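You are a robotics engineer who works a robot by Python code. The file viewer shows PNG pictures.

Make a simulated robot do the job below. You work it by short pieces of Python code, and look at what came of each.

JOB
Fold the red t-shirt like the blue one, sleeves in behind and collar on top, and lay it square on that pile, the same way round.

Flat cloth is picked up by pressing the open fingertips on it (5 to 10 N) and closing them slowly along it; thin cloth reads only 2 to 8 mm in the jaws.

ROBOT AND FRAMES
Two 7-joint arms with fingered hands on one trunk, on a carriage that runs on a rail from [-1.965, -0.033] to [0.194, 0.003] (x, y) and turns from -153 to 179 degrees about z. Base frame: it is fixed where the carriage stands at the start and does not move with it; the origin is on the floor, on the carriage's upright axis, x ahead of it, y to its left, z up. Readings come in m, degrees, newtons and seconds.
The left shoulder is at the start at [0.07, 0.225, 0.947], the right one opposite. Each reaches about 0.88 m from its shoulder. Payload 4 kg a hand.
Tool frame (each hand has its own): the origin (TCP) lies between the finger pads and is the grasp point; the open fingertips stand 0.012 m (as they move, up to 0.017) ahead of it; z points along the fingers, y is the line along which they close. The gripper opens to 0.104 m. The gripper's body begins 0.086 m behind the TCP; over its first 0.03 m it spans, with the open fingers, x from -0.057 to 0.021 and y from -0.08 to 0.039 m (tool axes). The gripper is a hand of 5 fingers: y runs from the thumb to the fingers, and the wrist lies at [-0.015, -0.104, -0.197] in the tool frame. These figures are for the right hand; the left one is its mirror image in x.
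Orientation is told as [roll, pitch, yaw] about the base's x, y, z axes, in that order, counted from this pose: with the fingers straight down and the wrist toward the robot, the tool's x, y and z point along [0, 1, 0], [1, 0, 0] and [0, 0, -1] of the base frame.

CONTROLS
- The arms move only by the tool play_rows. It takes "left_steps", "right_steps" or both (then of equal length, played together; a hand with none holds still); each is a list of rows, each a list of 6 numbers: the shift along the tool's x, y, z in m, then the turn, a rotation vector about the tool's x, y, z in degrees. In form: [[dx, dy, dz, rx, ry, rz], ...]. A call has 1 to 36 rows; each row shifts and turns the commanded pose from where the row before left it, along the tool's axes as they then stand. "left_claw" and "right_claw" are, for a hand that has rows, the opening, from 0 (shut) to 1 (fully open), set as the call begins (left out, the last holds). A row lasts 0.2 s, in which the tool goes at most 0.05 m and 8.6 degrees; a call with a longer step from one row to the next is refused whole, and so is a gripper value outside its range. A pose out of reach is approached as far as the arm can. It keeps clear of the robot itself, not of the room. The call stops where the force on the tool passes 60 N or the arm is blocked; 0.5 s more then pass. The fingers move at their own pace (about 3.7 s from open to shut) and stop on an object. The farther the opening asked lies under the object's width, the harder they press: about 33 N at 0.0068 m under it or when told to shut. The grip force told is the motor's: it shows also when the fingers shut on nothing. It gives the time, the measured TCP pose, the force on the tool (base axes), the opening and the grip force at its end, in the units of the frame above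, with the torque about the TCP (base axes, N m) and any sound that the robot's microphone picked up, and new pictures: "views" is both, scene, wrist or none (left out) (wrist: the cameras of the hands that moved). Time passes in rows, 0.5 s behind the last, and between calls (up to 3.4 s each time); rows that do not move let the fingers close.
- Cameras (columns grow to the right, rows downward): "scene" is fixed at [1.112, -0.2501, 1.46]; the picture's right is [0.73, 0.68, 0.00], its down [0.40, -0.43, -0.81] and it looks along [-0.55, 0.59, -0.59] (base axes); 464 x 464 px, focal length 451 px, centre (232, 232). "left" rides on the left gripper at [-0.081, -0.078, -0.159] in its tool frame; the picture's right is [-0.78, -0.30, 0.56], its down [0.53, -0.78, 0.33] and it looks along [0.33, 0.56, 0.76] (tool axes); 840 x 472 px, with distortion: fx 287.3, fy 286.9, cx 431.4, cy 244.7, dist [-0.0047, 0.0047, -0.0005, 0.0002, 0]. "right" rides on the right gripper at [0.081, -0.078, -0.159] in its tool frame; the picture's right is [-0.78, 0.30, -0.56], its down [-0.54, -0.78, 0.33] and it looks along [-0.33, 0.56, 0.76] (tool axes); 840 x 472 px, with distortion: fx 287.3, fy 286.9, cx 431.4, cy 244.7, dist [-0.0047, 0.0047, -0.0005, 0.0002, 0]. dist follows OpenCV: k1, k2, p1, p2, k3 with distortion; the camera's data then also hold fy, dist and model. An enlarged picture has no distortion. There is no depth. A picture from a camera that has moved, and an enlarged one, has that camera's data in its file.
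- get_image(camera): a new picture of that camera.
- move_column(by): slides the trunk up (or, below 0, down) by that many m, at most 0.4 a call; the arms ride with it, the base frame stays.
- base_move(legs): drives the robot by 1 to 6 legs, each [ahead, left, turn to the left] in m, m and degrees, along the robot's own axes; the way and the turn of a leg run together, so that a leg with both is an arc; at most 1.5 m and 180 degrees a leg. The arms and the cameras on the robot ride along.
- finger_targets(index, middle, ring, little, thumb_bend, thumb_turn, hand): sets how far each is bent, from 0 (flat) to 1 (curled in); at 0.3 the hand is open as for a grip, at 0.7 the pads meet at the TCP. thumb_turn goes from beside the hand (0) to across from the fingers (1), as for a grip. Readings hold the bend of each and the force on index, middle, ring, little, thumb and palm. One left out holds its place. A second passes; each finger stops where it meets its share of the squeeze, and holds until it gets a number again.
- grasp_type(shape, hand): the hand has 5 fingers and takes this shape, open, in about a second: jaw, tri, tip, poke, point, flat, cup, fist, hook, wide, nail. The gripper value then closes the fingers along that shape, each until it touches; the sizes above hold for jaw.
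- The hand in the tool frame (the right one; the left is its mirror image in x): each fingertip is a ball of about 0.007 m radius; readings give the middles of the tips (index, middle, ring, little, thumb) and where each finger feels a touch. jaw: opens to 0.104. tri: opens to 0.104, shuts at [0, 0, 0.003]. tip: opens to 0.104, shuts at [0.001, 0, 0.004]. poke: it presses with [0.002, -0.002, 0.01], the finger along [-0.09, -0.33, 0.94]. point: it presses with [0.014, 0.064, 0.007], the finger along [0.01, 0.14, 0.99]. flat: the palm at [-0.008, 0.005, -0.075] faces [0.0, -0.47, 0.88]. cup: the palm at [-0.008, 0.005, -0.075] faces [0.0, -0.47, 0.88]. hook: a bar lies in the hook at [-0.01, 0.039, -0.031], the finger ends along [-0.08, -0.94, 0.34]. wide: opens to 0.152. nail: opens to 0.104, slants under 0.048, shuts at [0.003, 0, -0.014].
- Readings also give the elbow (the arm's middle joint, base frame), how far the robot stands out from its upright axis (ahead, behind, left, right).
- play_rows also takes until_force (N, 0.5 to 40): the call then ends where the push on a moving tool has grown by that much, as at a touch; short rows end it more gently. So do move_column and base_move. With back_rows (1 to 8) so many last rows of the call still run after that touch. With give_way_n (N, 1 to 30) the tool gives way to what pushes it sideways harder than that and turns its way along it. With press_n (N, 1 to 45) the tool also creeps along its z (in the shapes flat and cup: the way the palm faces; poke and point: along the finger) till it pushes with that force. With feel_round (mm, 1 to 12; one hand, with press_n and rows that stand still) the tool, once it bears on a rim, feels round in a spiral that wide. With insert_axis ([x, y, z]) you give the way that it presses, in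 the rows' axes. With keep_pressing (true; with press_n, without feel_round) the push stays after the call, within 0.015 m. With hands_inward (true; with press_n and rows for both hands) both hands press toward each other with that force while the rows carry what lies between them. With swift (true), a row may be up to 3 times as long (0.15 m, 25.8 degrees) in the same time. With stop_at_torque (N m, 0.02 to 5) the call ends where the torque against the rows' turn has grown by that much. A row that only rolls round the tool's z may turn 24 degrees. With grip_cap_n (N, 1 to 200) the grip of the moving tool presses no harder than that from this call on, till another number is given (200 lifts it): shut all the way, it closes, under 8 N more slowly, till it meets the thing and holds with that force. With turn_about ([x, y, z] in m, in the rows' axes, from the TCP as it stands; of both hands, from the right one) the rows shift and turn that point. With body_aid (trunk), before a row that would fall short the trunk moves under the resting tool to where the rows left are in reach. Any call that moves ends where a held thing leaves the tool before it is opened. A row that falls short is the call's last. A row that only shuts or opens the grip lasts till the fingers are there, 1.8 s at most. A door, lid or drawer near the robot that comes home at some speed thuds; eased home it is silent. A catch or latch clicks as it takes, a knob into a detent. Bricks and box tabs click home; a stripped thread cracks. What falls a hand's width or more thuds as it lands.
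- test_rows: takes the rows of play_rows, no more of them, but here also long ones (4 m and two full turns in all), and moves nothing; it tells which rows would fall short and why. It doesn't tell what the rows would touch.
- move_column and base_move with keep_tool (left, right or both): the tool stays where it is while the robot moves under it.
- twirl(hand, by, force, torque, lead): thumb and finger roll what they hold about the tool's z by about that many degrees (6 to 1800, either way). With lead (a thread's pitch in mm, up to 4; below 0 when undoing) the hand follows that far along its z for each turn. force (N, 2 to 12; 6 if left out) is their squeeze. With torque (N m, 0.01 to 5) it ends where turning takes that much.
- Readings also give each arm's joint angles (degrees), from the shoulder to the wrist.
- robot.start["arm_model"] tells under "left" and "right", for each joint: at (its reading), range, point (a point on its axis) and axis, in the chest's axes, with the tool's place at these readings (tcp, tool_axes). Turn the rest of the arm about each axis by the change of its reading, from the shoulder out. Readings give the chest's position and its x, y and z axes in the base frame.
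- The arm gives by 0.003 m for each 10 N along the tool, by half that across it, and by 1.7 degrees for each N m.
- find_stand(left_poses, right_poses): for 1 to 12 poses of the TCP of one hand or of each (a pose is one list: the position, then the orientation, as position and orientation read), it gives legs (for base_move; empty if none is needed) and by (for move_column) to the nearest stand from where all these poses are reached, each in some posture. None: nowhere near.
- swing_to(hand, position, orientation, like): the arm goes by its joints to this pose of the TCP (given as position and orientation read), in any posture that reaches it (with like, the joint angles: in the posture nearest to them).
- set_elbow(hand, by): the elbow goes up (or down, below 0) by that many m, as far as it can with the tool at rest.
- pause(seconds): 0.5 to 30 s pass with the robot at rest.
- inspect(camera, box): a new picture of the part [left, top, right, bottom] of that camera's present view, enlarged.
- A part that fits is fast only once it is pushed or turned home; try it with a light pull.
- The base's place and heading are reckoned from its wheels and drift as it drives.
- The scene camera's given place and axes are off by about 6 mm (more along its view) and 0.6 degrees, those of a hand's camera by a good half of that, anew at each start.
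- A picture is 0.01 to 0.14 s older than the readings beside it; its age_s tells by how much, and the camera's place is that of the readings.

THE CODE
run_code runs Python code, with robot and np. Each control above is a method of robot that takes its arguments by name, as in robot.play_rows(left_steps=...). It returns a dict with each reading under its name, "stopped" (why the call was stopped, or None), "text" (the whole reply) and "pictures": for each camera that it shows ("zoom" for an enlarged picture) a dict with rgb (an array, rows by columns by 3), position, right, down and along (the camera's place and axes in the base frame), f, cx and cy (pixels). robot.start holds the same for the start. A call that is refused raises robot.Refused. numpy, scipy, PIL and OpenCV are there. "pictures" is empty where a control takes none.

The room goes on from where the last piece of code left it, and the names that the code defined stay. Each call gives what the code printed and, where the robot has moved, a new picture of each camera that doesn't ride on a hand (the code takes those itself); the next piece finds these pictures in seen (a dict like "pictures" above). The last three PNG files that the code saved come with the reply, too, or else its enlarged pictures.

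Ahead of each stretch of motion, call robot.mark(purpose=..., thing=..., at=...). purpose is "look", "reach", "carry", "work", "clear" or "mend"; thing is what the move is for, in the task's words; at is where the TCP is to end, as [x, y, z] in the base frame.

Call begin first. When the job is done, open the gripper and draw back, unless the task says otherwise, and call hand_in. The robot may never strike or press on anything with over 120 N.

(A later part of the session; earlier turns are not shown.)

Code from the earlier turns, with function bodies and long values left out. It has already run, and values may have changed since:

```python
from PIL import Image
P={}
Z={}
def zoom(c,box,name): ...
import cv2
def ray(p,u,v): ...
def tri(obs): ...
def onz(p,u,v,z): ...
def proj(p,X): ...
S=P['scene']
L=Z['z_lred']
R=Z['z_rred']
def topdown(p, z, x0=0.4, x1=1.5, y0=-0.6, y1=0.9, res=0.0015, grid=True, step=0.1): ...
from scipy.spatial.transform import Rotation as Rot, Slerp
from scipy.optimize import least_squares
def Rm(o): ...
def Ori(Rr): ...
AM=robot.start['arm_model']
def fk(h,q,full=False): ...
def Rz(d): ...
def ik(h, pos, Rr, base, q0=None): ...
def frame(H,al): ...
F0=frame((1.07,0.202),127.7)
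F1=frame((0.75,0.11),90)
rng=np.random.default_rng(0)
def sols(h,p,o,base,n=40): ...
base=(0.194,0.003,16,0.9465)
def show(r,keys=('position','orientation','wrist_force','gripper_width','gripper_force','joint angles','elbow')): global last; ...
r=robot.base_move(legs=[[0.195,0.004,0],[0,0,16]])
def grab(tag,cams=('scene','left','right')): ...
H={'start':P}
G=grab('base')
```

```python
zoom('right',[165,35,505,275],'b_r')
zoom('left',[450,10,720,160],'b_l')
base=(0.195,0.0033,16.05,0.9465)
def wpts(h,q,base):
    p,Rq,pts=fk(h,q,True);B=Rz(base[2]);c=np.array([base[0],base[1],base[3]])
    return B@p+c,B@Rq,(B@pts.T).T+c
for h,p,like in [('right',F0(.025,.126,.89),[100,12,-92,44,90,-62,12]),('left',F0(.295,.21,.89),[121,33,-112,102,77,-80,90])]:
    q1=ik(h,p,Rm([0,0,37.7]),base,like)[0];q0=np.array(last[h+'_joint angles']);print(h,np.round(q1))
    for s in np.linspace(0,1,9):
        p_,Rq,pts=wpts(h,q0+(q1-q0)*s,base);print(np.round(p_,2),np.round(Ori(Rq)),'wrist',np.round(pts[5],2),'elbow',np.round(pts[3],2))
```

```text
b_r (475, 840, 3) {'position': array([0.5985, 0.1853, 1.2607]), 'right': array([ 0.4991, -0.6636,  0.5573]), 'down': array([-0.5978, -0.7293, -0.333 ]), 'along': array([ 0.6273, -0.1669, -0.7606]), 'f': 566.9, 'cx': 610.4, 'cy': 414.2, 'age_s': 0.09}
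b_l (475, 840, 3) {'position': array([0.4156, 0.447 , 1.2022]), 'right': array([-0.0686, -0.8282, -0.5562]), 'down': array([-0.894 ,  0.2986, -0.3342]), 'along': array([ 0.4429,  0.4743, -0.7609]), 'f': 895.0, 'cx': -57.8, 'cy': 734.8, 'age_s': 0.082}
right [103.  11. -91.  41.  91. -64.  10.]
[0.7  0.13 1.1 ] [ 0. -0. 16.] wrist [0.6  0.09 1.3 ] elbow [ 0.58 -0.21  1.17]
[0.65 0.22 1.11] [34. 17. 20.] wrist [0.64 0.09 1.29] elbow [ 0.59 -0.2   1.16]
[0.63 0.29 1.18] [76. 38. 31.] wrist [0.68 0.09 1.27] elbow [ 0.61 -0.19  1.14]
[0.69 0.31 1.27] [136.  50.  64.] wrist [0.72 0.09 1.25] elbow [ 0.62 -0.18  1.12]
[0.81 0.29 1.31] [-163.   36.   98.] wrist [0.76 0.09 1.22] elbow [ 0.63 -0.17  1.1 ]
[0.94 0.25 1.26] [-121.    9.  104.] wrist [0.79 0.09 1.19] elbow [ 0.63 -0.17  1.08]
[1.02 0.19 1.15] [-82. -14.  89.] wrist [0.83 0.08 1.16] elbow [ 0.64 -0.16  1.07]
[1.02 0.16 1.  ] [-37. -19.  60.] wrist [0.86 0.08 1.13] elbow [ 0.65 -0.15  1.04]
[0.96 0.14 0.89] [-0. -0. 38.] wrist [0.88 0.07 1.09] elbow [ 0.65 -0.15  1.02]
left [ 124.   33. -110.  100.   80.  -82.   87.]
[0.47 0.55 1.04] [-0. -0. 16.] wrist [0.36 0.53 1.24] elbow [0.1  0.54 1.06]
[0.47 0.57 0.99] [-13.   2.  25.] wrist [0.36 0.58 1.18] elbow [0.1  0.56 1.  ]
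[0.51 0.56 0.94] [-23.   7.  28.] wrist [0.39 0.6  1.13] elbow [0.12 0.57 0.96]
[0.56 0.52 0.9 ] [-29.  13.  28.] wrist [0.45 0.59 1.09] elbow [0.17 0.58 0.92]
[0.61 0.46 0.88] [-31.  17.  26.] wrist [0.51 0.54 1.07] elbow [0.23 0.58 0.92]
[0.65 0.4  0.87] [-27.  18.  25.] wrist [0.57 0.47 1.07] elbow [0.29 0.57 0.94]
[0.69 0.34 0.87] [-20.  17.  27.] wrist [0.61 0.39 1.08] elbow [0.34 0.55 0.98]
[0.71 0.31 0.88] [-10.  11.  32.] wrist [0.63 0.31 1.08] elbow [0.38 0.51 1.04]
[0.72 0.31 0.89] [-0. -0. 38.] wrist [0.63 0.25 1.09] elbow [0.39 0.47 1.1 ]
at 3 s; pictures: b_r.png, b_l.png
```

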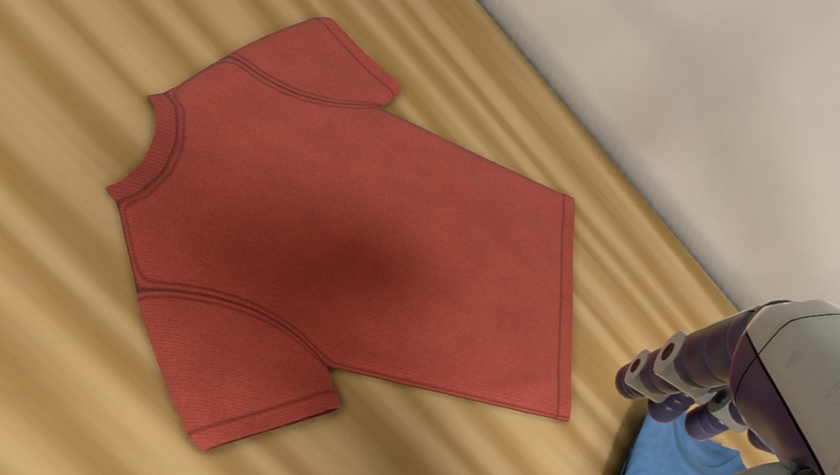

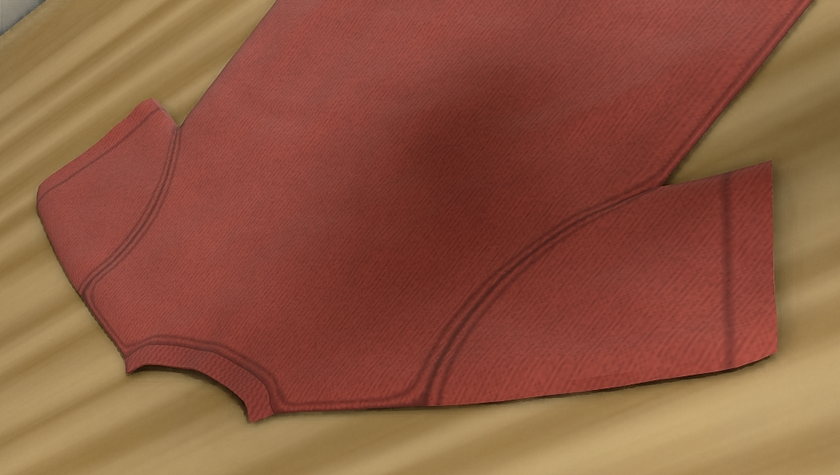

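```python
BR=Z['b_r'];BL=Z['b_l']
obs=dict(
 sl_top=[('L',L,601,351),('R',R,308,374),('S',S,271,305.5),('R',BR,203,450),('L',BL,777,352)],
 sl_bot=[('L',L,580,246),('R',R,476,323),('S',Z['z_hem'],293,13),('R',BR,340,407),('L',BL,773,161)],
 hem_n=[('L',L,648,17),('R',R,790,345),('S',Z['z_hem'],379,396),('R',BR,570,421)],
 hem_f=[('L',L,369,82),('R',R,731,57),('R',BR,574,198)],
 col=[('L',L,346,443),('R',R,36,33),('S',Z['z_col'],109,198),('R',BR,106,188),('L',BL,252,423)],
 pit=[('L',L,532,265),('R',R,445,274),('S',S,315,332),('R',BR,330,368),('L',BL,663,186)],
 fcol=[('L',L,266,429),('S',Z['z_col'],340,211),('R',BR,149,96),('L',BL,128,374)],
 fpit=[('L',L,273,274),('R',BR,385,108),('L',BL,180,126)],
 fsl_bot=[('L',L,251,260),('R',BR,401,89),('L',BL,151,98)],
 fsl_top=[('L',L,195,326),('R',BR,326,17),('L',BL,37,196)])
def corr(p,d):
    A=np.array([p['right'],p['down'],p['along']]).T
    A2=A@Rot.from_rotvec(np.radians(d[3:6])).as_matrix()
    q=dict(p);q['position']=np.array(p['position'])+A@d[:3];q['right'],q['down'],q['along']=A2.T;return q
names=list(obs)
def res(x,ztouch=None):
    z=x[0];D={'L':x[1:7],'R':x[7:13],'S':x[13:19]};out=[]
    for i,n in enumerate(names):
        X=np.r_[x[19+2*i:21+2*i],z]
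        for c,p,u,v in obs[n]:
            o,d=ray(corr(p,D[c]),u,v);out+=list(np.cross(X-o,d)/0.0012)
    for c,s in (('L',.55),('R',.55),('S',1)): out+=list(D[c][:3]/(0.004*s))+list(D[c][3:]/(0.45*s))
    if ztouch: out.append((z-ztouch)/0.001)
    return np.array(out)
x0=np.r_[0.78,np.zeros(18),np.concatenate([onz(obs[n][0][1],*obs[n][0][2:],0.78)[:2] for n in names])]
s=least_squares(res,x0,x_scale='jac');x=s.x
print('z',x[0],np.sqrt(np.linalg.inv(s.jac.T@s.jac)[0,0]),'cost',s.cost)
CD={'left':x[1:7],'right':x[7:13],'scene':x[13:19]};print({k:np.round(v,4) for k,v in CD.items()})
PT={n:x[19+2*i:21+2*i] for i,n in enumerate(names)}
for n in names: print(n,np.round(PT[n],4))
```

```text
z 0.7858843082917196 0.002428844250247035 cost 28.60274599731872
{'left': array([ 0.0005, -0.001 ,  0.0009, -0.2166,  0.0796,  0.1365]), 'right': array([-0.0004, -0.001 ,  0.0001, -0.0148,  0.0427, -0.0182]), 'scene': array([-4.200e-03, -2.400e-03, -3.000e-04,  5.815e-01, -8.694e-01,
        1.470e-01])}
sl_top [0.6919 0.2919]
sl_bot [0.7845 0.2589]
hem_n [0.9431 0.1109]
hem_f [1.1842 0.2942]
col [0.7768 0.4867]
pit [0.8017 0.2912]
fcol [0.8551 0.5477]
fpit [1.042  0.4773]
fsl_bot [1.0838 0.4911]
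fsl_top [1.0669 0.5841]
at 3 s; pictures: none, as the robot has not moved
```

```python
def pose(h): return np.array(last[h+'_position'],float),Rm(last[h+'_orientation'])
def torows(start,poses):
    p,Rr=start;rows=[]
    for p2,R2 in poses:
        rows.append([float(a) for a in np.r_[Rr.T@(p2-p),np.degrees(Rot.from_matrix(Rr.T@R2).as_rotvec())]]);p,Rr=p2,R2
    return rows
from scipy.interpolate import CubicSpline, PchipInterpolator
def ease(n,k=0.6):
    t=np.arange(1,n+1)/n
    return (1-k)*t+k*(0.5-0.5*np.cos(np.pi*t))
def path(h,wps,n,ts=None,k=0.6,start=None):
    # wps: list of (pos,[r,p,y]); smooth curve from the present pose
    p0,o0=(np.array(last[h+'_position'],float),np.array(last[h+'_orientation'],float)) if start is None else start
    Pp=np.array([p0]+[np.array(w[0],float) for w in wps]);Rs=Rot.from_matrix([Rm(o0)]+[Rm(w[1]) for w in wps])
    if ts is None:
        d=np.linalg.norm(np.diff(Pp,axis=0),axis=1)+1e-3;ts=np.r_[0,np.cumsum(d)]/d.sum()
    else: ts=np.r_[0,ts]
    t=np.clip(ease(n,k),0,1);ts[-1]=1
    pp=PchipInterpolator(ts,Pp)(t);rr=Slerp(ts,Rs)(t).as_matrix()
    return list(zip(pp,rr))
def mx(rows):
    a=np.array(rows);return round(np.linalg.norm(a[:,:3],axis=1).max(),4),round(np.linalg.norm(a[:,3:],axis=1).max(),1)
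def go(paths,test=False,**kw):
    a={h+'_steps':torows(pose(h),pp) for h,pp in paths.items()}
    print('max step',{k:mx(v) for k,v in a.items()})
    if test:
        r=robot.test_rows(**a);print(r['text']);return r
    r=robot.play_rows(**a,**kw);show(r);return r
F0=frame((1.0637,0.2026),127.8)
gL=F0(.287,.203,0);gR=F0(.024,.123,0);print(gL,gR)
robot.mark(purpose='reach',thing='near sleeve of the red t-shirt',at=[gL[0],gL[1],0.89])
r=robot.swing_to(hand='left',position=[gL[0],gL[1],0.89],orientation=[0,0,37.8],like=[124,33,-110,100,80,-82,87]);show(r)
pp={'left':path('left',[(gL+[0,0,0.825],[0,0,37.8])],14),'right':path('right',[(gR+[-0.03,0,0.90],[0,0,29]),(gR+[0,0,0.825],[0,0,31])],14)}
go(pp,test=True)
```

```text
[0.72739421 0.30495436 0.        ] [0.95180116 0.14617615 0.        ]
t 6.7 stopped None base [0.1929, 0.0019, 16.2] [0.1945, 0.0035, 0.9472]
  left {'position': [0.7272, 0.3052, 0.8906], 'orientation': [0.1, 0.0, 37.6], 'wrist_force': [-0.3, 0.2, 0.5], 'gripper_width': 0.1036, 'gripper_force': 0.0, 'joint angles': [120.5, 32.7, -106.0, 99.2, 78.3, -84.5, 86.5], 'elbow': [0.401, 0.472, 1.093]}
  right {'position': [0.6953, 0.1303, 1.1033], 'orientation': [0.0, 0.0, 16.1], 'wrist_force': [-0.1, -0.2, -0.3], 'gripper_width': 0.1036, 'gripper_force': 0.1, 'joint angles': [132.7, 17.5, -85.1, 81.0, -85.7, 97.3, -116.0], 'elbow': [0.579, -0.206, 1.172]}
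max step {'left_steps': (np.float64(0.0063), np.float64(0.0)), 'right_steps': (np.float64(0.0366), np.float64(1.6))}
every row is in reach
left fingertips at the last pose, as now bent (base frame): [[0.777, 0.336, 0.821], [0.767, 0.35, 0.82], [0.757, 0.364, 0.824], [0.746, 0.374, 0.843], [0.681, 0.269, 0.822]]
right fingertips at the last pose, as now bent (base frame): [[0.999, 0.181, 0.822], [1.008, 0.167, 0.821], [1.017, 0.152, 0.825], [1.023, 0.138, 0.844], [0.902, 0.116, 0.823]]
at 7 s; pictures: scene
```

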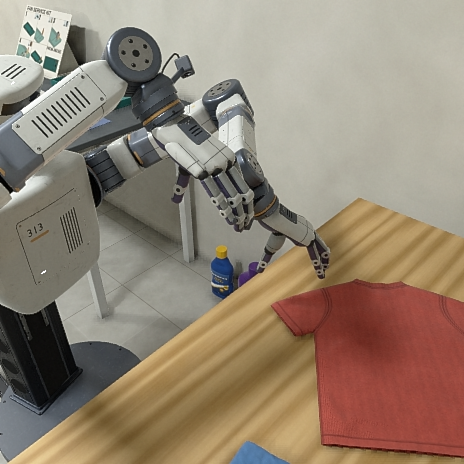

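```python
robot.mark(purpose='reach',thing='near hem corner and sleeve of the red t-shirt',at=[gR[0],gR[1],0.825])
pp={'left':path('left',[(gL+[0,0,0.825],[0,0,37.8])],14),'right':path('right',[([0.83,0.11,1.03],[0,0,22]),(gR+[-0.015,-0.005,0.90],[0,0,29]),(gR+[0,0,0.825],[0,0,31])],14)}
r=go(pp,left_claw=0.44,right_claw=0.44)
print(r['left_fingertips'],r['right_fingertips'])
def tips(h):
    p,Rr=pose(h);return np.array(last[h+'_fingertips'])@Rr.T+p
print(np.round(tips('left'),3),np.round(tips('right'),3))
G=grab('pre1')
def marked(c,G,z=0.785):
    p=corr(G[c],CD[c]);im=G[c]['rgb'].copy()
    for h in ('left','right'):
        for t in tips(h):
            u,v=proj(p,t);cv2.circle(im,(int(u),int(v)),2,(0,255,0),-1)
            u,v=proj(p,[t[0],t[1],z]);cv2.circle(im,(int(u),int(v)),2,(0,255,255),-1)
    return im
for c in ('left','right'): Image.fromarray(marked(c,G)).save(c+'.png')
```

```text
max step {'left_steps': (np.float64(0.0063), np.float64(0.0)), 'right_steps': (np.float64(0.0407), np.float64(1.6))}
t 10.0 stopped None base [0.193, 0.0019, 16.2] [0.1947, 0.0035, 0.947]
  left {'position': [0.7274, 0.3049, 0.8241], 'orientation': [0.1, 0.1, 38.0], 'wrist_force': [-0.4, 0.0, -0.4], 'gripper_width': 0.0458, 'gripper_force': 0.0, 'joint angles': [115.1, 33.1, -109.4, 102.8, 72.0, -80.7, 92.7], 'elbow': [0.412, 0.477, 1.066]}
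  right {'position': [0.9523, 0.1454, 0.8244], 'orientation': [0.1, 0.0, 30.9], 'wrist_force': [-0.3, 0.3, -0.2], 'gripper_width': 0.0458, 'gripper_force': 0.0, 'joint angles': [98.0, 14.0, -92.1, 50.2, -98.5, 60.5, -155.2], 'elbow': [0.66, -0.162, 0.993]}
[[-0.0061, 0.0298, 0.0046], [0.0109, 0.0301, 0.0037], [0.0272, 0.0297, 0.0001], [0.0435, 0.0327, -0.0118], [0.0008, -0.0315, 0.0031]] [[0.0062, 0.0296, 0.004], [-0.0109, 0.0312, 0.0042], [-0.0265, 0.0309, 0.0002], [-0.0418, 0.0326, -0.012], [-0.0005, -0.0311, 0.0032]]
[[0.755 0.318 0.819]
 [0.744 0.332 0.82 ]
 [0.734 0.345 0.824]
 [0.726 0.359 0.836]
 [0.702 0.286 0.821]] [[0.975 0.166 0.82 ]
 [0.985 0.152 0.82 ]
 [0.992 0.139 0.824]
 [1.002 0.126 0.836]
 [0.926 0.129 0.821]]
at 10 s; pictures: scene, left.png, right.png
```

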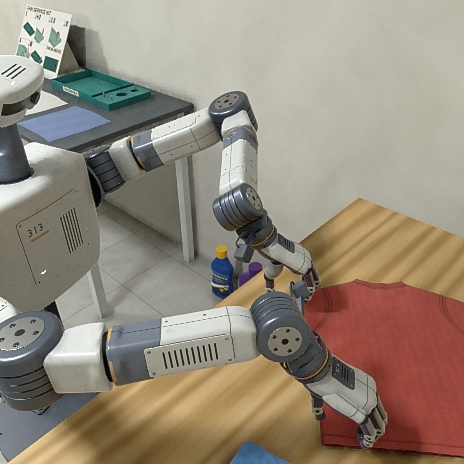

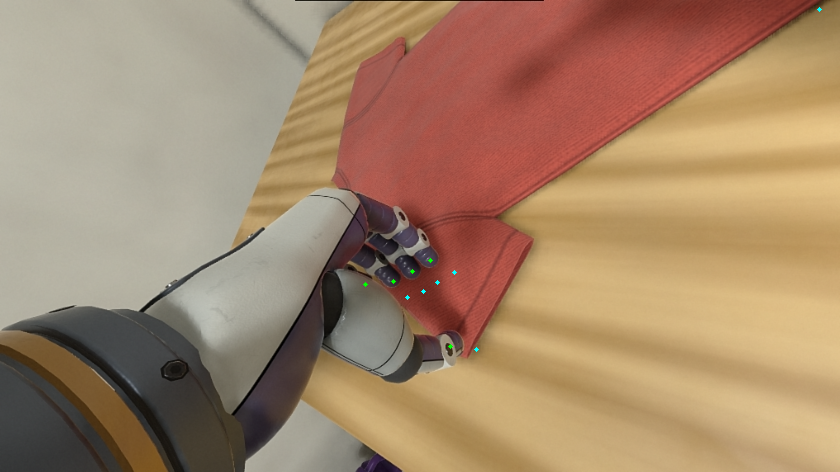

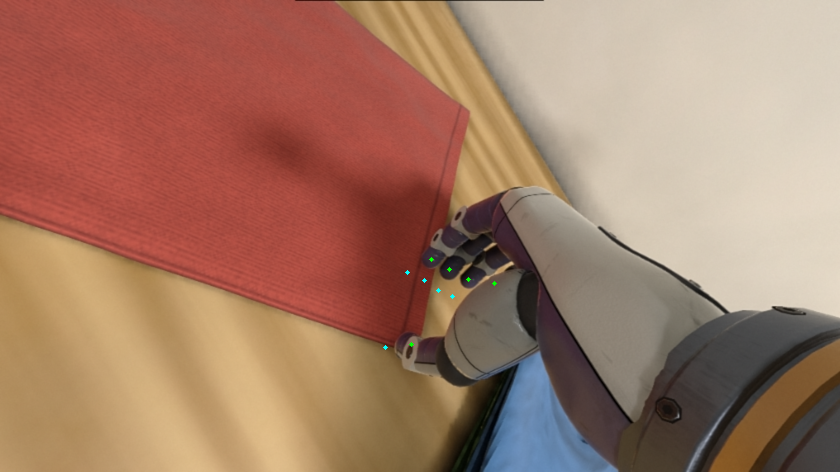

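```python
gL=F0(.285,.198,0);gR=F0(.027,.120,0)
robot.mark(purpose='reach',thing='near hem corner and sleeve of the red t-shirt',at=[gR[0],gR[1],0.793])
pp={'left':path('left',[(gL+[0,0,0.806],[0,0,37.8]),(gL+[0,0,0.778],[0,0,37.8])],12,k=0),'right':path('right',[(gR+[0,0,0.806],[0,0,31]),(gR+[0,0,0.778],[0,0,31])],12,k=0)}
r=go(pp,until_force=3)
print(r['text'])
```

```text
max step {'left_steps': (np.float64(0.004), np.float64(0.1)), 'right_steps': (np.float64(0.004), np.float64(0.0))}
t 12.5 stopped stopped in row 10 (left hand): the force on the tool changed by as much as was asked; the commanded pose now lies on the row's line, as far along as the tool got base [0.1929, 0.0019, 16.2] [0.1943, 0.0036, 0.947]
  left {'position': [0.7326, 0.3066, 0.7943], 'orientation': [-0.4, 0.1, 38.0], 'wrist_force': [-0.1, 0.1, 0.6], 'gripper_width': 0.0458, 'gripper_force': 0.0, 'joint angles': [111.7, 33.1, -110.3, 102.7, 68.4, -78.6, 94.6], 'elbow': [0.419, 0.479, 1.05]}
  right {'position': [0.9517, 0.1509, 0.7942], 'orientation': [0.1, -0.1, 30.9], 'wrist_force': [-0.2, 0.5, 0.0], 'gripper_width': 0.0458, 'gripper_force': 0.0, 'joint angles': [95.5, 13.6, -93.2, 50.6, -100.1, 57.9, -153.7], 'elbow': [0.662, -0.159, 0.978]}
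time_s: 12.5
left_position: [0.7326, 0.3066, 0.7943]
left_orientation: [-0.4, 0.1, 38.0]
left_wrist_force: [-0.1, 0.1, 0.6]
left_torque: [0.0, -0.05, -0.01]
left_gripper_width: 0.0458
left_gripper_force: 0.0
left_shape: jaw
left_bend: [0.52, 0.53, 0.52, 0.52, 0.53, 1.0]
left_finger forces: [0.1, 0.1, 0.0, 0.0, 0.1, 0.0]
left_fingertips: [[-0.0061, 0.0298, 0.0046], [0.0109, 0.0301, 0.0037], [0.0272, 0.0297, 0.0001], [0.0435, 0.0327, -0.0118], [0.0008, -0.0315, 0.0031]]
left_joint angles: [111.7, 33.1, -110.3, 102.7, 68.4, -78.6, 94.6]
left_elbow: [0.419, 0.479, 1.05]
right_position: [0.9517, 0.1509, 0.7942]
right_orientation: [0.1, -0.1, 30.9]
right_wrist_force: [-0.2, 0.5, 0.0]
right_torque: [-0.02, -0.09, -0.03]
right_gripper_width: 0.0458
right_gripper_force: 0.0
right_shape: jaw
right_bend: [0.52, 0.53, 0.52, 0.52, 0.53, 1.0]
right_finger forces: [0.1, 0.1, 0.1, 0.1, 0.1, 0.0]
right_fingertips: [[0.0062, 0.0296, 0.004], [-0.0109, 0.0312, 0.0042], [-0.0265, 0.0309, 0.0002], [-0.0418, 0.0326, -0.012], [-0.0005, -0.0311, 0.0032]]
right_joint angles: [95.5, 13.6, -93.2, 50.6, -100.1, 57.9, -153.7]
right_elbow: [0.662, -0.159, 0.978]
left joints allow a turn about the tool's z of: [210.0, -120.0]
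right joints allow a turn about the tool's z of: [60.0, -10.0]
trunk travel left (down, up): [-0.442, 0.498]
robot x, y, heading: [0.1929, 0.0019, 16.2]
stands out: [0.84, 2.33, 0.74, 0.36]
chest position: [0.1943, 0.0036, 0.947]
chest axes: [[0.9609, 0.2768, 0.0003], [-0.2768, 0.9609, 0.0], [-0.0002, -0.0001, 1.0]]
stopped in row 10 (left hand): the force on the tool changed by as much as was asked; the commanded pose now lies on the row's line, as far along as the tool got
at 12 s; pictures: scene
```

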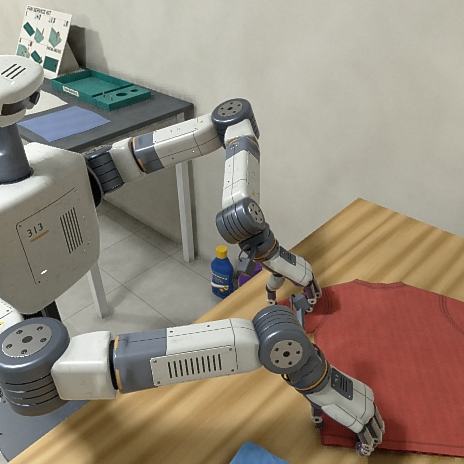

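```python
still=lambda n:[[0,0,0,0,0,0]]*n
robot.mark(purpose='work',thing='pinch the near hem corner and sleeve of the red t-shirt',at=[gR[0],gR[1],0.792])
K=('position','orientation','wrist_force','gripper_width','gripper_force','finger forces')
r=robot.play_rows(left_steps=still(4),right_steps=still(4),press_n=6);show(r,K)
r=robot.play_rows(left_steps=still(11),right_steps=still(11),press_n=6,left_claw=0,right_claw=0);show(r,K)
print(r['left_fingertips'],r['right_fingertips'])
G=grab('pinch1')
zoom('left',[330,190,570,380],'zl');zoom('right',[290,190,530,380],'zr')
```

```text
t 13.4 stopped None base [0.193, 0.0019, 16.2] [0.1934, 0.0032, 0.9472]
  left {'position': [0.732, 0.3061, 0.7936], 'orientation': [-0.5, -0.1, 38.0], 'wrist_force': [0.0, 0.3, 6.6], 'gripper_width': 0.0456, 'gripper_force': 0.1, 'finger forces': [0.1, 0.0, 0.0, 0.0, 0.0, 0.1]}
  right {'position': [0.9517, 0.151, 0.7929], 'orientation': [0.1, -0.6, 30.9], 'wrist_force': [0.9, 0.2, 4.7], 'gripper_width': 0.046, 'gripper_force': 0.1, 'finger forces': [0.1, 0.0, 0.1, 0.0, 0.0, 0.0]}
t 17.9 stopped None base [0.1929, 0.0019, 16.2] [0.1931, 0.0031, 0.947]
  left {'position': [0.7321, 0.3058, 0.7942], 'orientation': [-0.5, -0.1, 38.0], 'wrist_force': [-0.2, -0.2, 5.9], 'gripper_width': 0.0, 'gripper_force': 33.0, 'finger forces': [0.0, 0.0, 0.1, 0.0, 0.1, 0.1]}
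  right {'position': [0.9518, 0.1502, 0.7939], 'orientation': [0.1, -0.4, 30.9], 'wrist_force': [-0.6, -1.0, 6.1], 'gripper_width': 0.0, 'gripper_force': 32.7, 'finger forces': [0.0, 0.0, 0.0, 0.0, 0.1, 0.0]}
[[-0.0059, 0.0045, 0.0053], [0.0096, 0.0031, 0.0043], [0.0261, -0.0002, 0.0], [0.0436, 0.0015, -0.0118], [-0.0001, -0.009, 0.0039]] [[0.0074, 0.0081, 0.0041], [-0.0102, 0.0064, 0.0046], [-0.028, 0.0001, -0.0003], [-0.0417, 0.0025, -0.0121], [0.001, -0.005, 0.0034]]
zl (475, 840, 3) {'position': array([0.7199, 0.1944, 0.9534]), 'right': array([ 0.2491, -0.7969, -0.5503]), 'down': array([-0.9389, -0.0594, -0.3389]), 'along': array([ 0.2374,  0.6012, -0.7631]), 'f': 715.5, 'cx': 373.6, 'cy': 136.2, 'age_s': 0.078}
zr (475, 840, 3) {'position': array([0.8423, 0.1785, 0.9511]), 'right': array([ 0.6495, -0.5158,  0.5588]), 'down': array([-0.3897, -0.8567, -0.3379]), 'along': array([ 0.6529,  0.0017, -0.7574]), 'f': 715.5, 'cx': 473.4, 'cy': 136.2, 'age_s': 0.087}
at 18 s; pictures: scene, zl.png, zr.png
```

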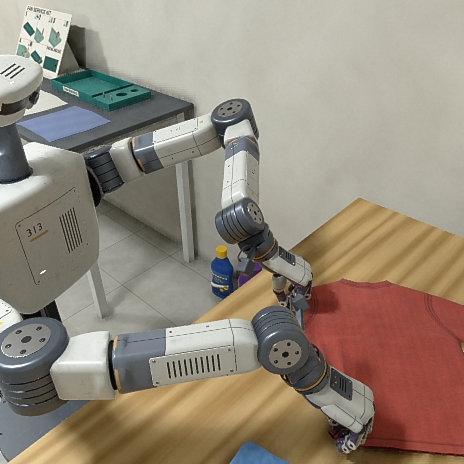

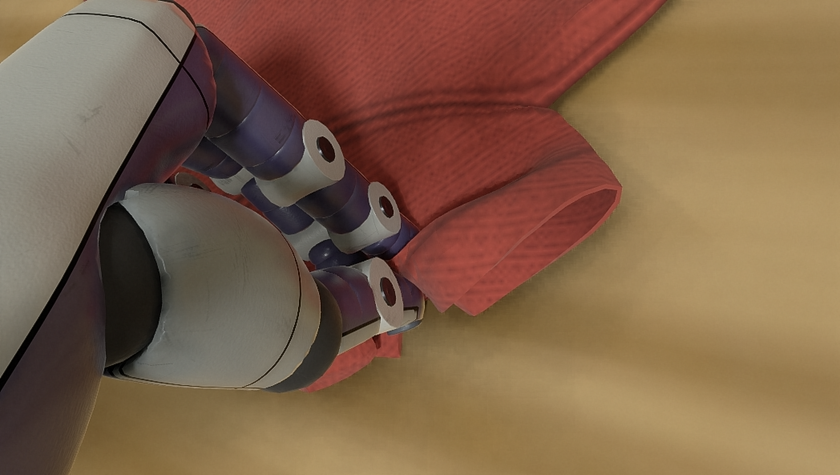

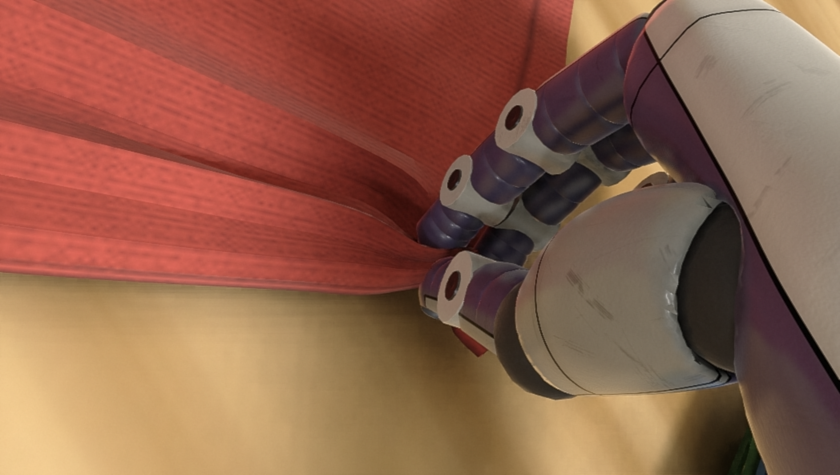

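```python
# rigid drag: the two grips ride with the shirt's frame
pL0,_=pose('left');pR0,_=pose('right')
mid0=(pL0+pR0)/2;half=(pL0-pR0)/2
print('grip distance',2*np.linalg.norm(half[:2]))
def uv_of(p,H,al):
    u=np.array([np.cos(np.radians(al)),np.sin(np.radians(al))]);v=np.array([-u[1],u[0]]);d=np.array(p[:2])-np.array(H);return np.array([d@u,d@v])
robot.mark(purpose='work',thing='draw the red t-shirt into reach',at=[0.92,0.135,0.82])
d=np.array([-0.025,-0.01,0.027])
r=go({'left':path('left',[(pL0+d+[0.005,0.008,0],[0,0,35])],6),'right':path('right',[(pR0+d+[-0.006,0,0],[0,0,28])],6)})
G=grab('lift1')
zoom('left',[300,150,600,400],'zl');zoom('right',[260,150,560,400],'zr')
```

```text
grip distance 0.2692200772602222
max step {'left_steps': (np.float64(0.0073), np.float64(0.7)), 'right_steps': (np.float64(0.0092), np.float64(0.6))}
t 19.5 stopped None base [0.1929, 0.0019, 16.2] [0.1945, 0.0037, 0.947]
  left {'position': [0.7132, 0.3045, 0.8174], 'orientation': [0.2, -0.1, 34.9], 'wrist_force': [0.4, -0.1, -0.3], 'gripper_width': 0.0, 'gripper_force': 33.1, 'joint angles': [114.1, 35.8, -108.5, 107.0, 70.0, -80.2, 91.7], 'elbow': [0.403, 0.489, 1.059]}
  right {'position': [0.9212, 0.1403, 0.8169], 'orientation': [-0.3, 0.3, 28.3], 'wrist_force': [-0.3, 0.6, -0.2], 'gripper_width': 0.0, 'gripper_force': 33.1, 'joint angles': [99.1, 18.5, -94.5, 62.8, -102.8, 62.0, -143.2], 'elbow': [0.661, -0.189, 0.998]}
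zl (475, 840, 3) {'position': array([0.696 , 0.1926, 0.9757]), 'right': array([ 0.2022, -0.8042, -0.5589]), 'down': array([-0.9428, -0.0053, -0.3335]), 'along': array([ 0.2652,  0.5944, -0.7592]), 'f': 543.8, 'cx': 384.8, 'cy': 179.4, 'age_s': 0.085}
zr (475, 840, 3) {'position': array([0.8144, 0.1752, 0.9744]), 'right': array([ 0.6293, -0.5392,  0.5596]), 'down': array([-0.4306, -0.8414, -0.3265]), 'along': array([ 0.6469, -0.0355, -0.7617]), 'f': 543.8, 'cx': 460.6, 'cy': 179.4, 'age_s': 0.094}
at 19 s; pictures: scene, zl.png, zr.png
```

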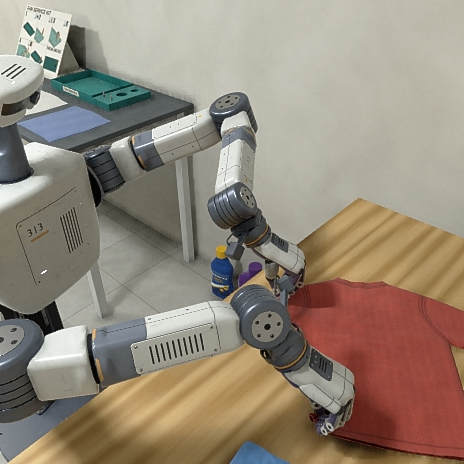

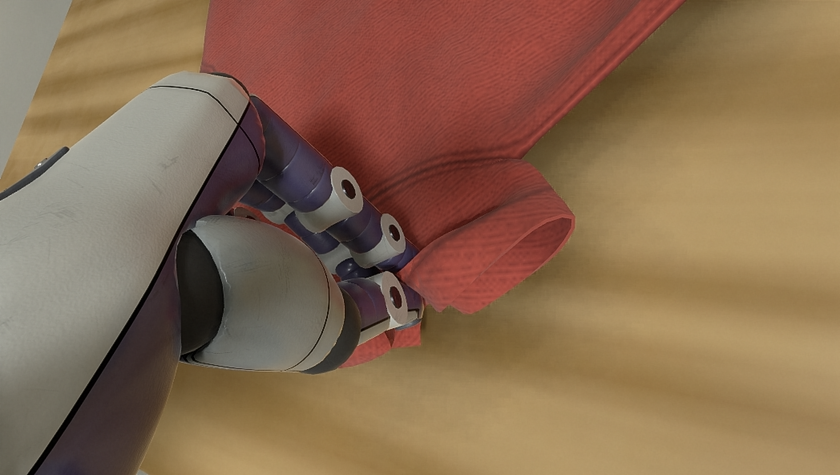

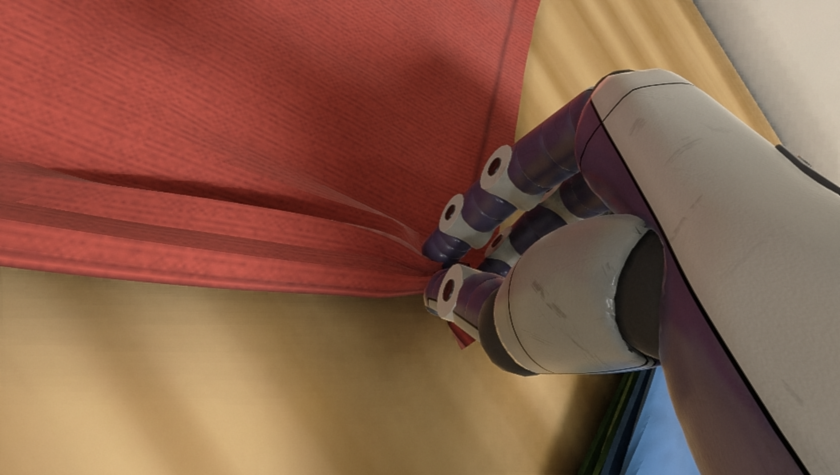

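```python
def td(G,c,z=0.785,**kw):
    a=dict(x0=0.5,x1=1.25,y0=-0.2,y1=0.7,res=0.001,step=0.05);a.update(kw)
    im=topdown(corr(G[c],CD[c]),z,**a)
    for h in ('left','right'):
        p=last[h+'_position'];cv2.circle(im,(int((a['y1']-p[1])/a['res']),int((a['x1']-p[0])/a['res'])),4,(0,255,0),1)
    return im
for c in ('scene','right','left'): Image.fromarray(td(G,c)).save(f'td_{c}.png')
```

```text
at 19 s; pictures: td_scene.png, td_right.png, td_left.png
```

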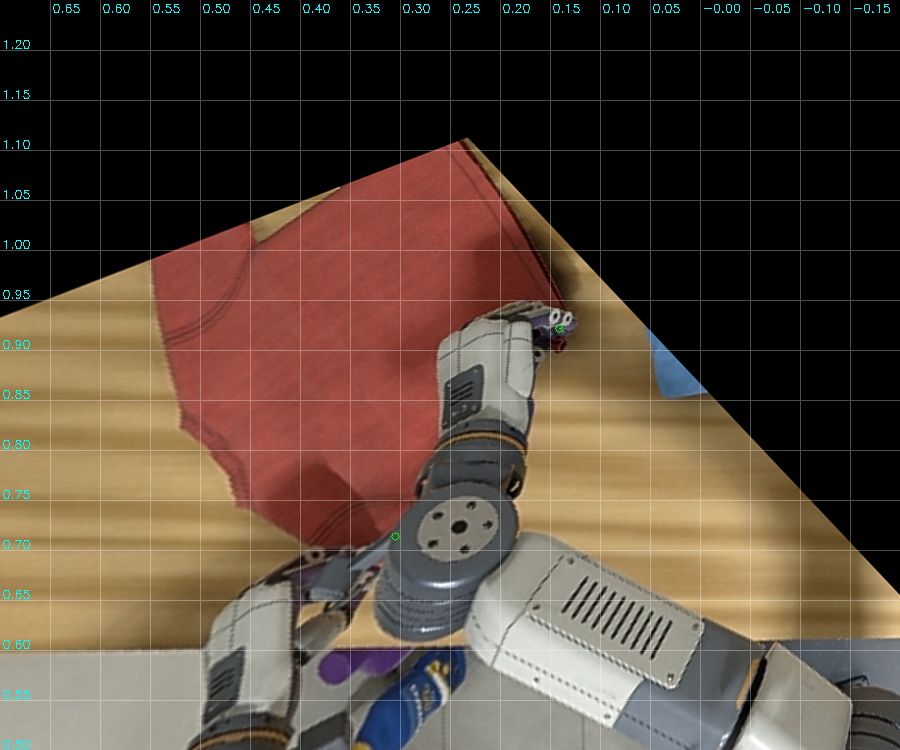

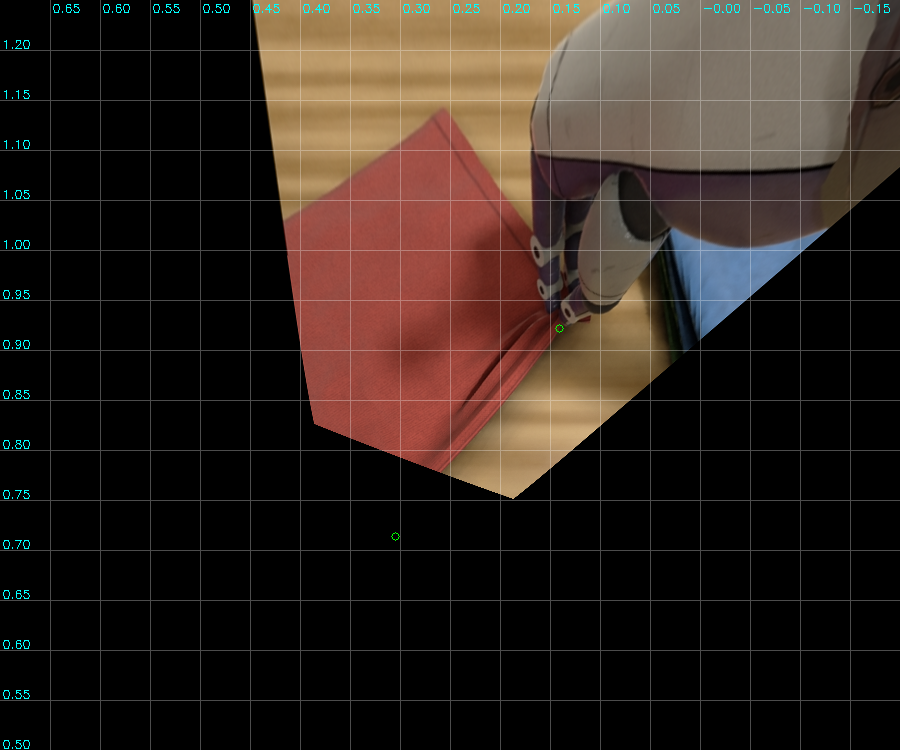

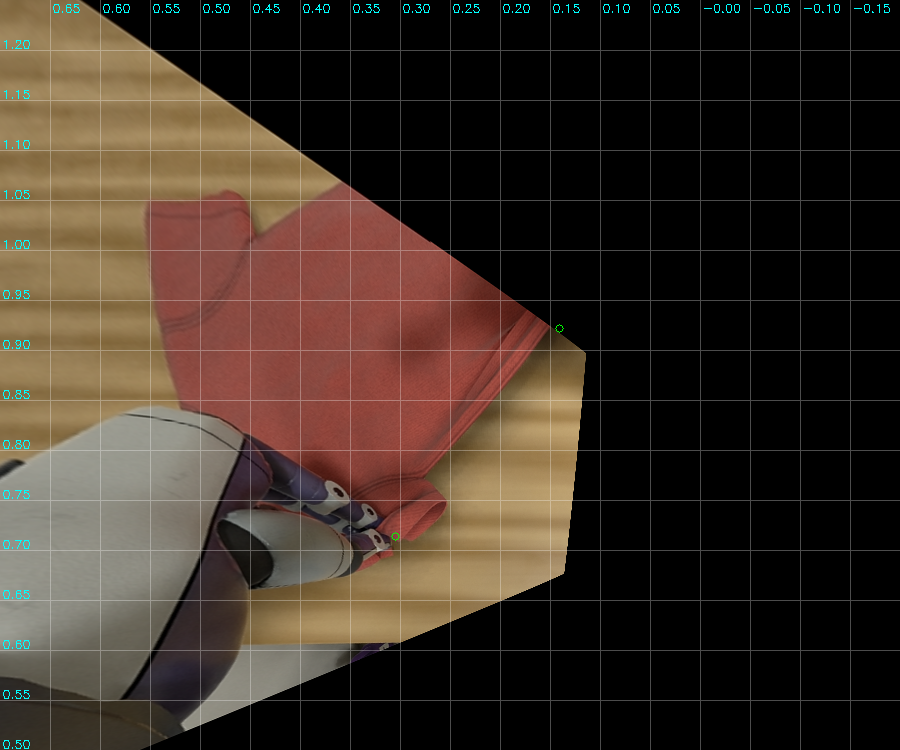

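```python
Hc,alc=np.array([1.016,0.169]),125.4
uvL=uv_of(last['left_position'],Hc,alc);uvR=uv_of(last['right_position'],Hc,alc);print(uvL,uvR)
yl,yr=last['left_orientation'][2],last['right_orientation'][2]
wl=[];wr=[]
for Hh,al in [((0.95,0.14),113),((0.87,0.115),100),((0.805,0.108),95)]:
    F=frame(Hh,al)
    wl.append((F(*uvL,0.812),[0,0,yl+al-alc]));wr.append((F(*uvR,0.812),[0,0,yr+al-alc]))
print(wl,wr)
ts=[0.33,0.70,1]
pp={'left':path('left',wl,20,ts),'right':path('right',wr,20,ts)}
t=go(pp,test=True)
if 'every row is in reach' in t['text']:
    robot.mark(purpose='work',thing='draw the red t-shirt into reach',at=list(wr[-1][0]))
    r=go(pp)
    G=grab('drag1')
    Image.fromarray(td(G,'scene')).save('td_scene.png')
    for c in ('left','right'): Image.fromarray(G[c]['rgb']).save(c+'.png')
```

```text
[0.28585616 0.1683281 ] [0.03152169 0.09389948]
[(array([0.68336027, 0.33736095, 0.812     ]), [0, 0, 22.5]), (array([0.65459078, 0.36728349, 0.812     ]), [0, 0, 9.5]), (array([0.61239844, 0.37809763, 0.812     ]), [0, 0, 4.5])] [(array([0.85124856, 0.13232641, 0.812     ]), [0, 0, 15.900000000000006]), (array([0.77205338, 0.12973733, 0.812     ]), [0, 0, 2.9000000000000057]), (array([0.70871054, 0.13121786, 0.812     ]), [0, 0, -2.1000000000000085])]
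max step {'left_steps': (np.float64(0.0078), np.float64(2.4)), 'right_steps': (np.float64(0.0144), np.float64(2.4))}
every row is in reach
left fingertips at the last pose, as now bent (base frame): [[0.617, 0.372, 0.807], [0.614, 0.388, 0.808], [0.61, 0.405, 0.811], [0.61, 0.421, 0.824], [0.604, 0.378, 0.808]]
right fingertips at the last pose, as now bent (base frame): [[0.719, 0.138, 0.807], [0.712, 0.118, 0.808], [0.707, 0.104, 0.812], [0.709, 0.09, 0.824], [0.705, 0.132, 0.81]]
max step {'left_steps': (np.float64(0.0078), np.float64(2.4)), 'right_steps': (np.float64(0.0144), np.float64(2.4))}
t 23.9 stopped None base [0.1929, 0.0019, 16.2] [0.1944, 0.0038, 0.9466]
  left {'position': [0.612, 0.3785, 0.8122], 'orientation': [0.1, -0.1, 4.5], 'wrist_force': [0.2, -0.1, -0.1], 'gripper_width': 0.0, 'gripper_force': 32.8, 'joint angles': [116.5, 67.2, -108.5, 124.0, 74.1, -63.7, 50.2], 'elbow': [0.246, 0.571, 1.008]}
  right {'position': [0.7077, 0.1319, 0.8123], 'orientation': [0.0, -0.1, -2.1], 'wrist_force': [0.2, 0.7, -0.2], 'gripper_width': 0.0, 'gripper_force': 33.0, 'joint angles': [106.9, 19.0, -97.5, 107.2, -111.0, 93.5, -74.7], 'elbow': [0.652, -0.195, 1.04]}
at 24 s; pictures: scene, td_scene.png, left.png, right.png
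```

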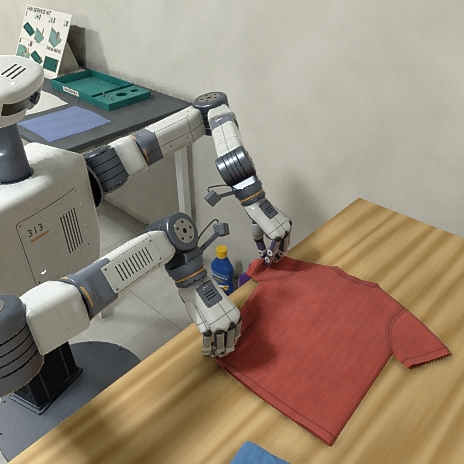

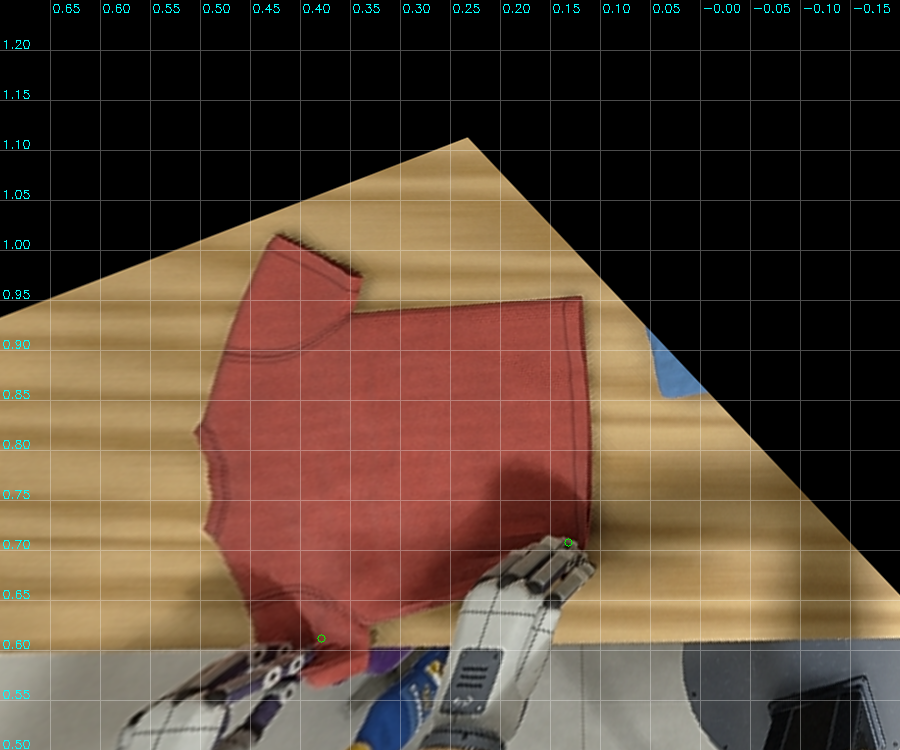

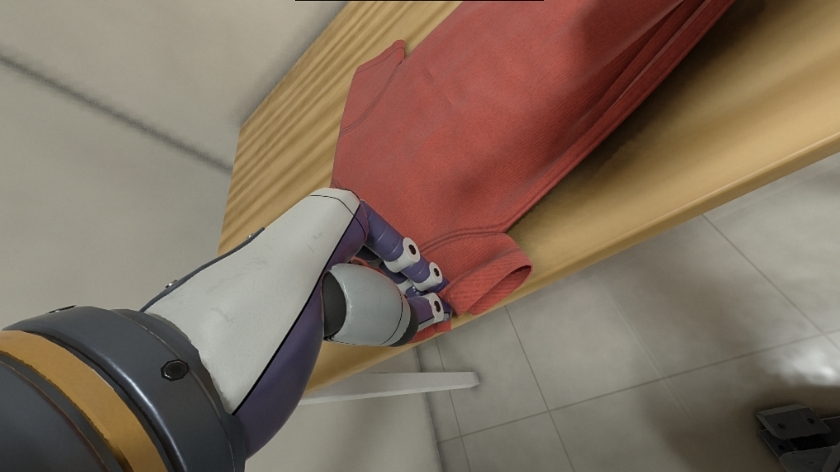

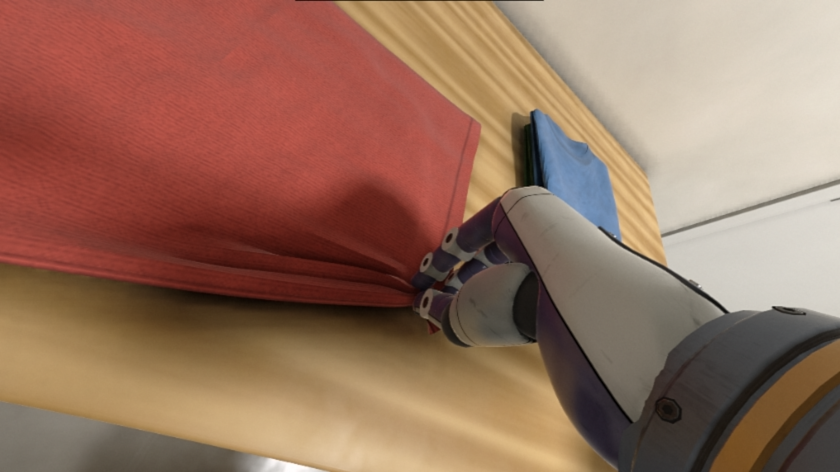

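```python
zoom('right',[490,90,660,230],'pile_side')
robot.mark(purpose='reach',thing='edge of the near hem corner of the red t-shirt',at=[0.662,0.125,0.815])
p,_=pose('right')
pp=path('right',[(p+[0,0,-0.008],[0,0,0])],3)
r=go({'right':pp+[pp[-1]]*4},right_claw=0.30)
G=grab('rel1',('scene','right'))
zoom('right',[260,150,560,400],'zr')
Image.fromarray(td(G,'right',x0=0.55,x1=0.85,y0=0.0,y1=0.35,res=0.0005,step=0.025)).save('td_right.png')
```

```text
pile_side (475, 840, 3) {'position': array([0.6326, 0.2151, 0.9696]), 'right': array([ 0.2674, -0.7854,  0.5583]), 'down': array([-0.7941, -0.5078, -0.3341]), 'along': array([ 0.5459, -0.3539, -0.7594]), 'f': 972.1, 'cx': -66.2, 'cy': 523.9, 'age_s': 0.099}
max step {'right_steps': (np.float64(0.0035), np.float64(0.9))}
t 25.5 stopped None base [0.1929, 0.0019, 16.2] [0.1945, 0.0036, 0.9466]
  left {'position': [0.6123, 0.3784, 0.8121], 'orientation': [0.1, -0.1, 4.6], 'wrist_force': [0.1, -0.2, 0.0], 'gripper_width': 0.0, 'gripper_force': 33.5, 'joint angles': [116.5, 67.2, -108.5, 124.0, 74.1, -63.8, 50.2], 'elbow': [0.246, 0.571, 1.008]}
  right {'position': [0.7086, 0.1319, 0.8043], 'orientation': [0.2, 0.1, 0.0], 'wrist_force': [0.2, 0.2, -0.1], 'gripper_width': 0.0328, 'gripper_force': 0.0, 'joint angles': [106.1, 19.8, -97.9, 107.8, -112.2, 91.7, -76.0], 'elbow': [0.653, -0.199, 1.035]}
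zr (475, 840, 3) {'position': array([0.6309, 0.212 , 0.9624]), 'right': array([ 0.2972, -0.7777,  0.554 ]), 'down': array([-0.7771, -0.5341, -0.3329]), 'along': array([ 0.5548, -0.3316, -0.7631]), 'f': 543.8, 'cx': 460.6, 'cy': 179.4, 'age_s': 0.1}
at 26 s; pictures: scene, pile_side.png, zr.png, td_right.png
```

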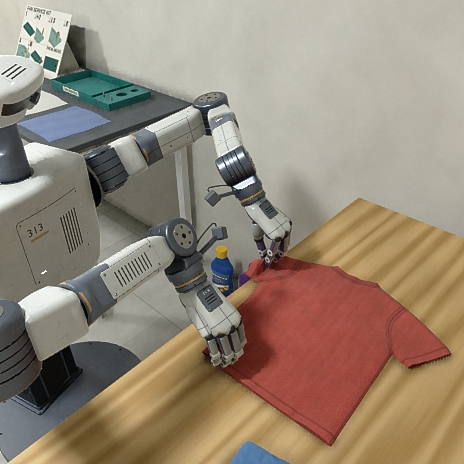

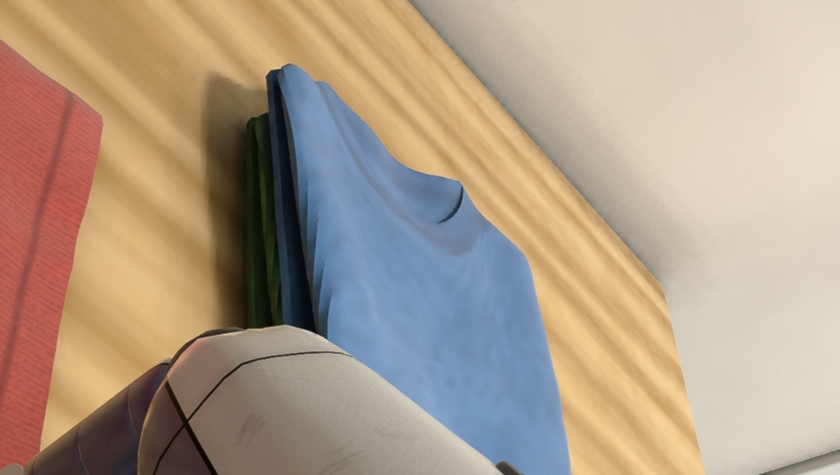

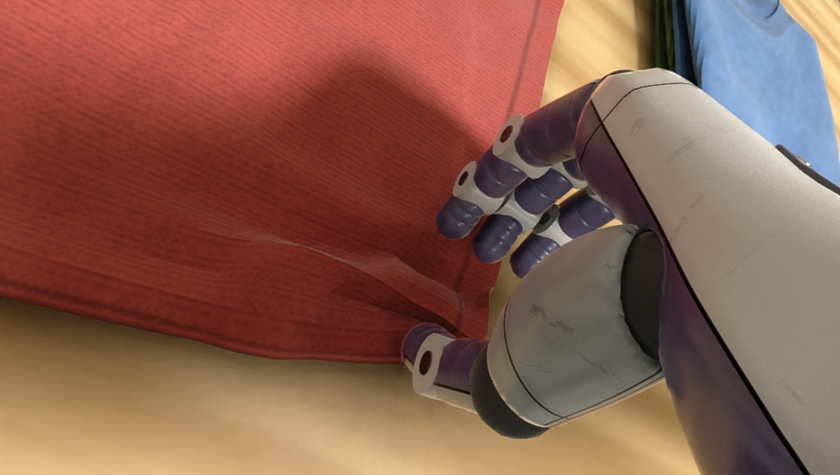

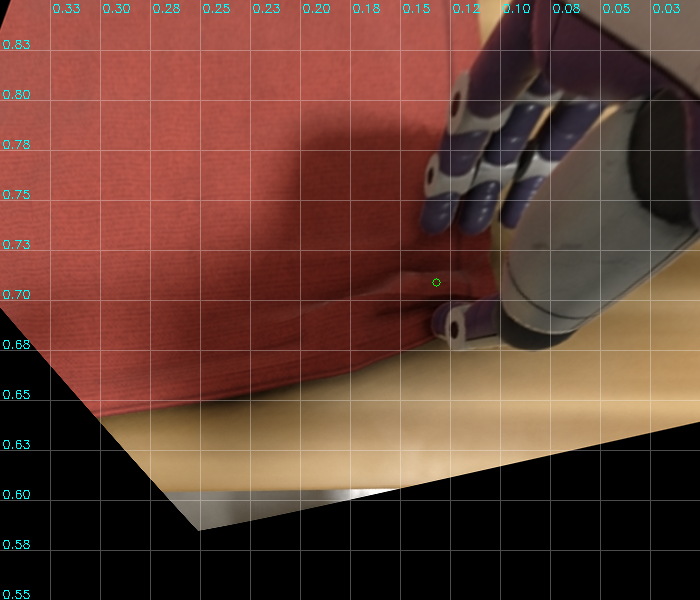

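```python
pp=path('right',[([0.664,0.129,0.805],[0,0,3])],5)
r=go({'right':pp})
G=grab('rel2',('scene','right'))
zoom('right',[260,150,560,400],'zr')
Image.fromarray(td(G,'right',x0=0.55,x1=0.85,y0=0.0,y1=0.35,res=0.0005,step=0.025)).save('td_right.png')
print(np.round(tips('right'),3))
```

```text
max step {'right_steps': (np.float64(0.0119), np.float64(0.8))}
t 27.0 stopped None base [0.1929, 0.0019, 16.2] [0.1946, 0.0036, 0.9466]
  left {'position': [0.6124, 0.3783, 0.8121], 'orientation': [0.1, -0.1, 4.6], 'wrist_force': [0.1, -0.1, -0.3], 'gripper_width': 0.0, 'gripper_force': 33.3, 'joint angles': [116.5, 67.2, -108.5, 124.0, 74.1, -63.8, 50.2], 'elbow': [0.246, 0.571, 1.008]}
  right {'position': [0.6636, 0.1295, 0.8051], 'orientation': [0.1, 0.1, 2.9], 'wrist_force': [0.1, 0.5, -0.1], 'gripper_width': 0.0328, 'gripper_force': 0.2, 'joint angles': [106.9, 19.3, -96.7, 115.2, -110.9, 94.0, -71.6], 'elbow': [0.652, -0.196, 1.04]}
zr (475, 840, 3) {'position': array([0.582 , 0.2056, 0.9631]), 'right': array([ 0.336 , -0.7609,  0.5551]), 'down': array([-0.7491, -0.5732, -0.3322]), 'along': array([ 0.5709, -0.3042, -0.7625]), 'f': 543.8, 'cx': 460.6, 'cy': 179.4, 'age_s': 0.08}
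[[0.686 0.137 0.801]
 [0.687 0.12  0.801]
 [0.688 0.104 0.805]
 [0.691 0.088 0.818]
 [0.64  0.128 0.802]]
at 27 s; pictures: scene, zr.png, td_right.png
```

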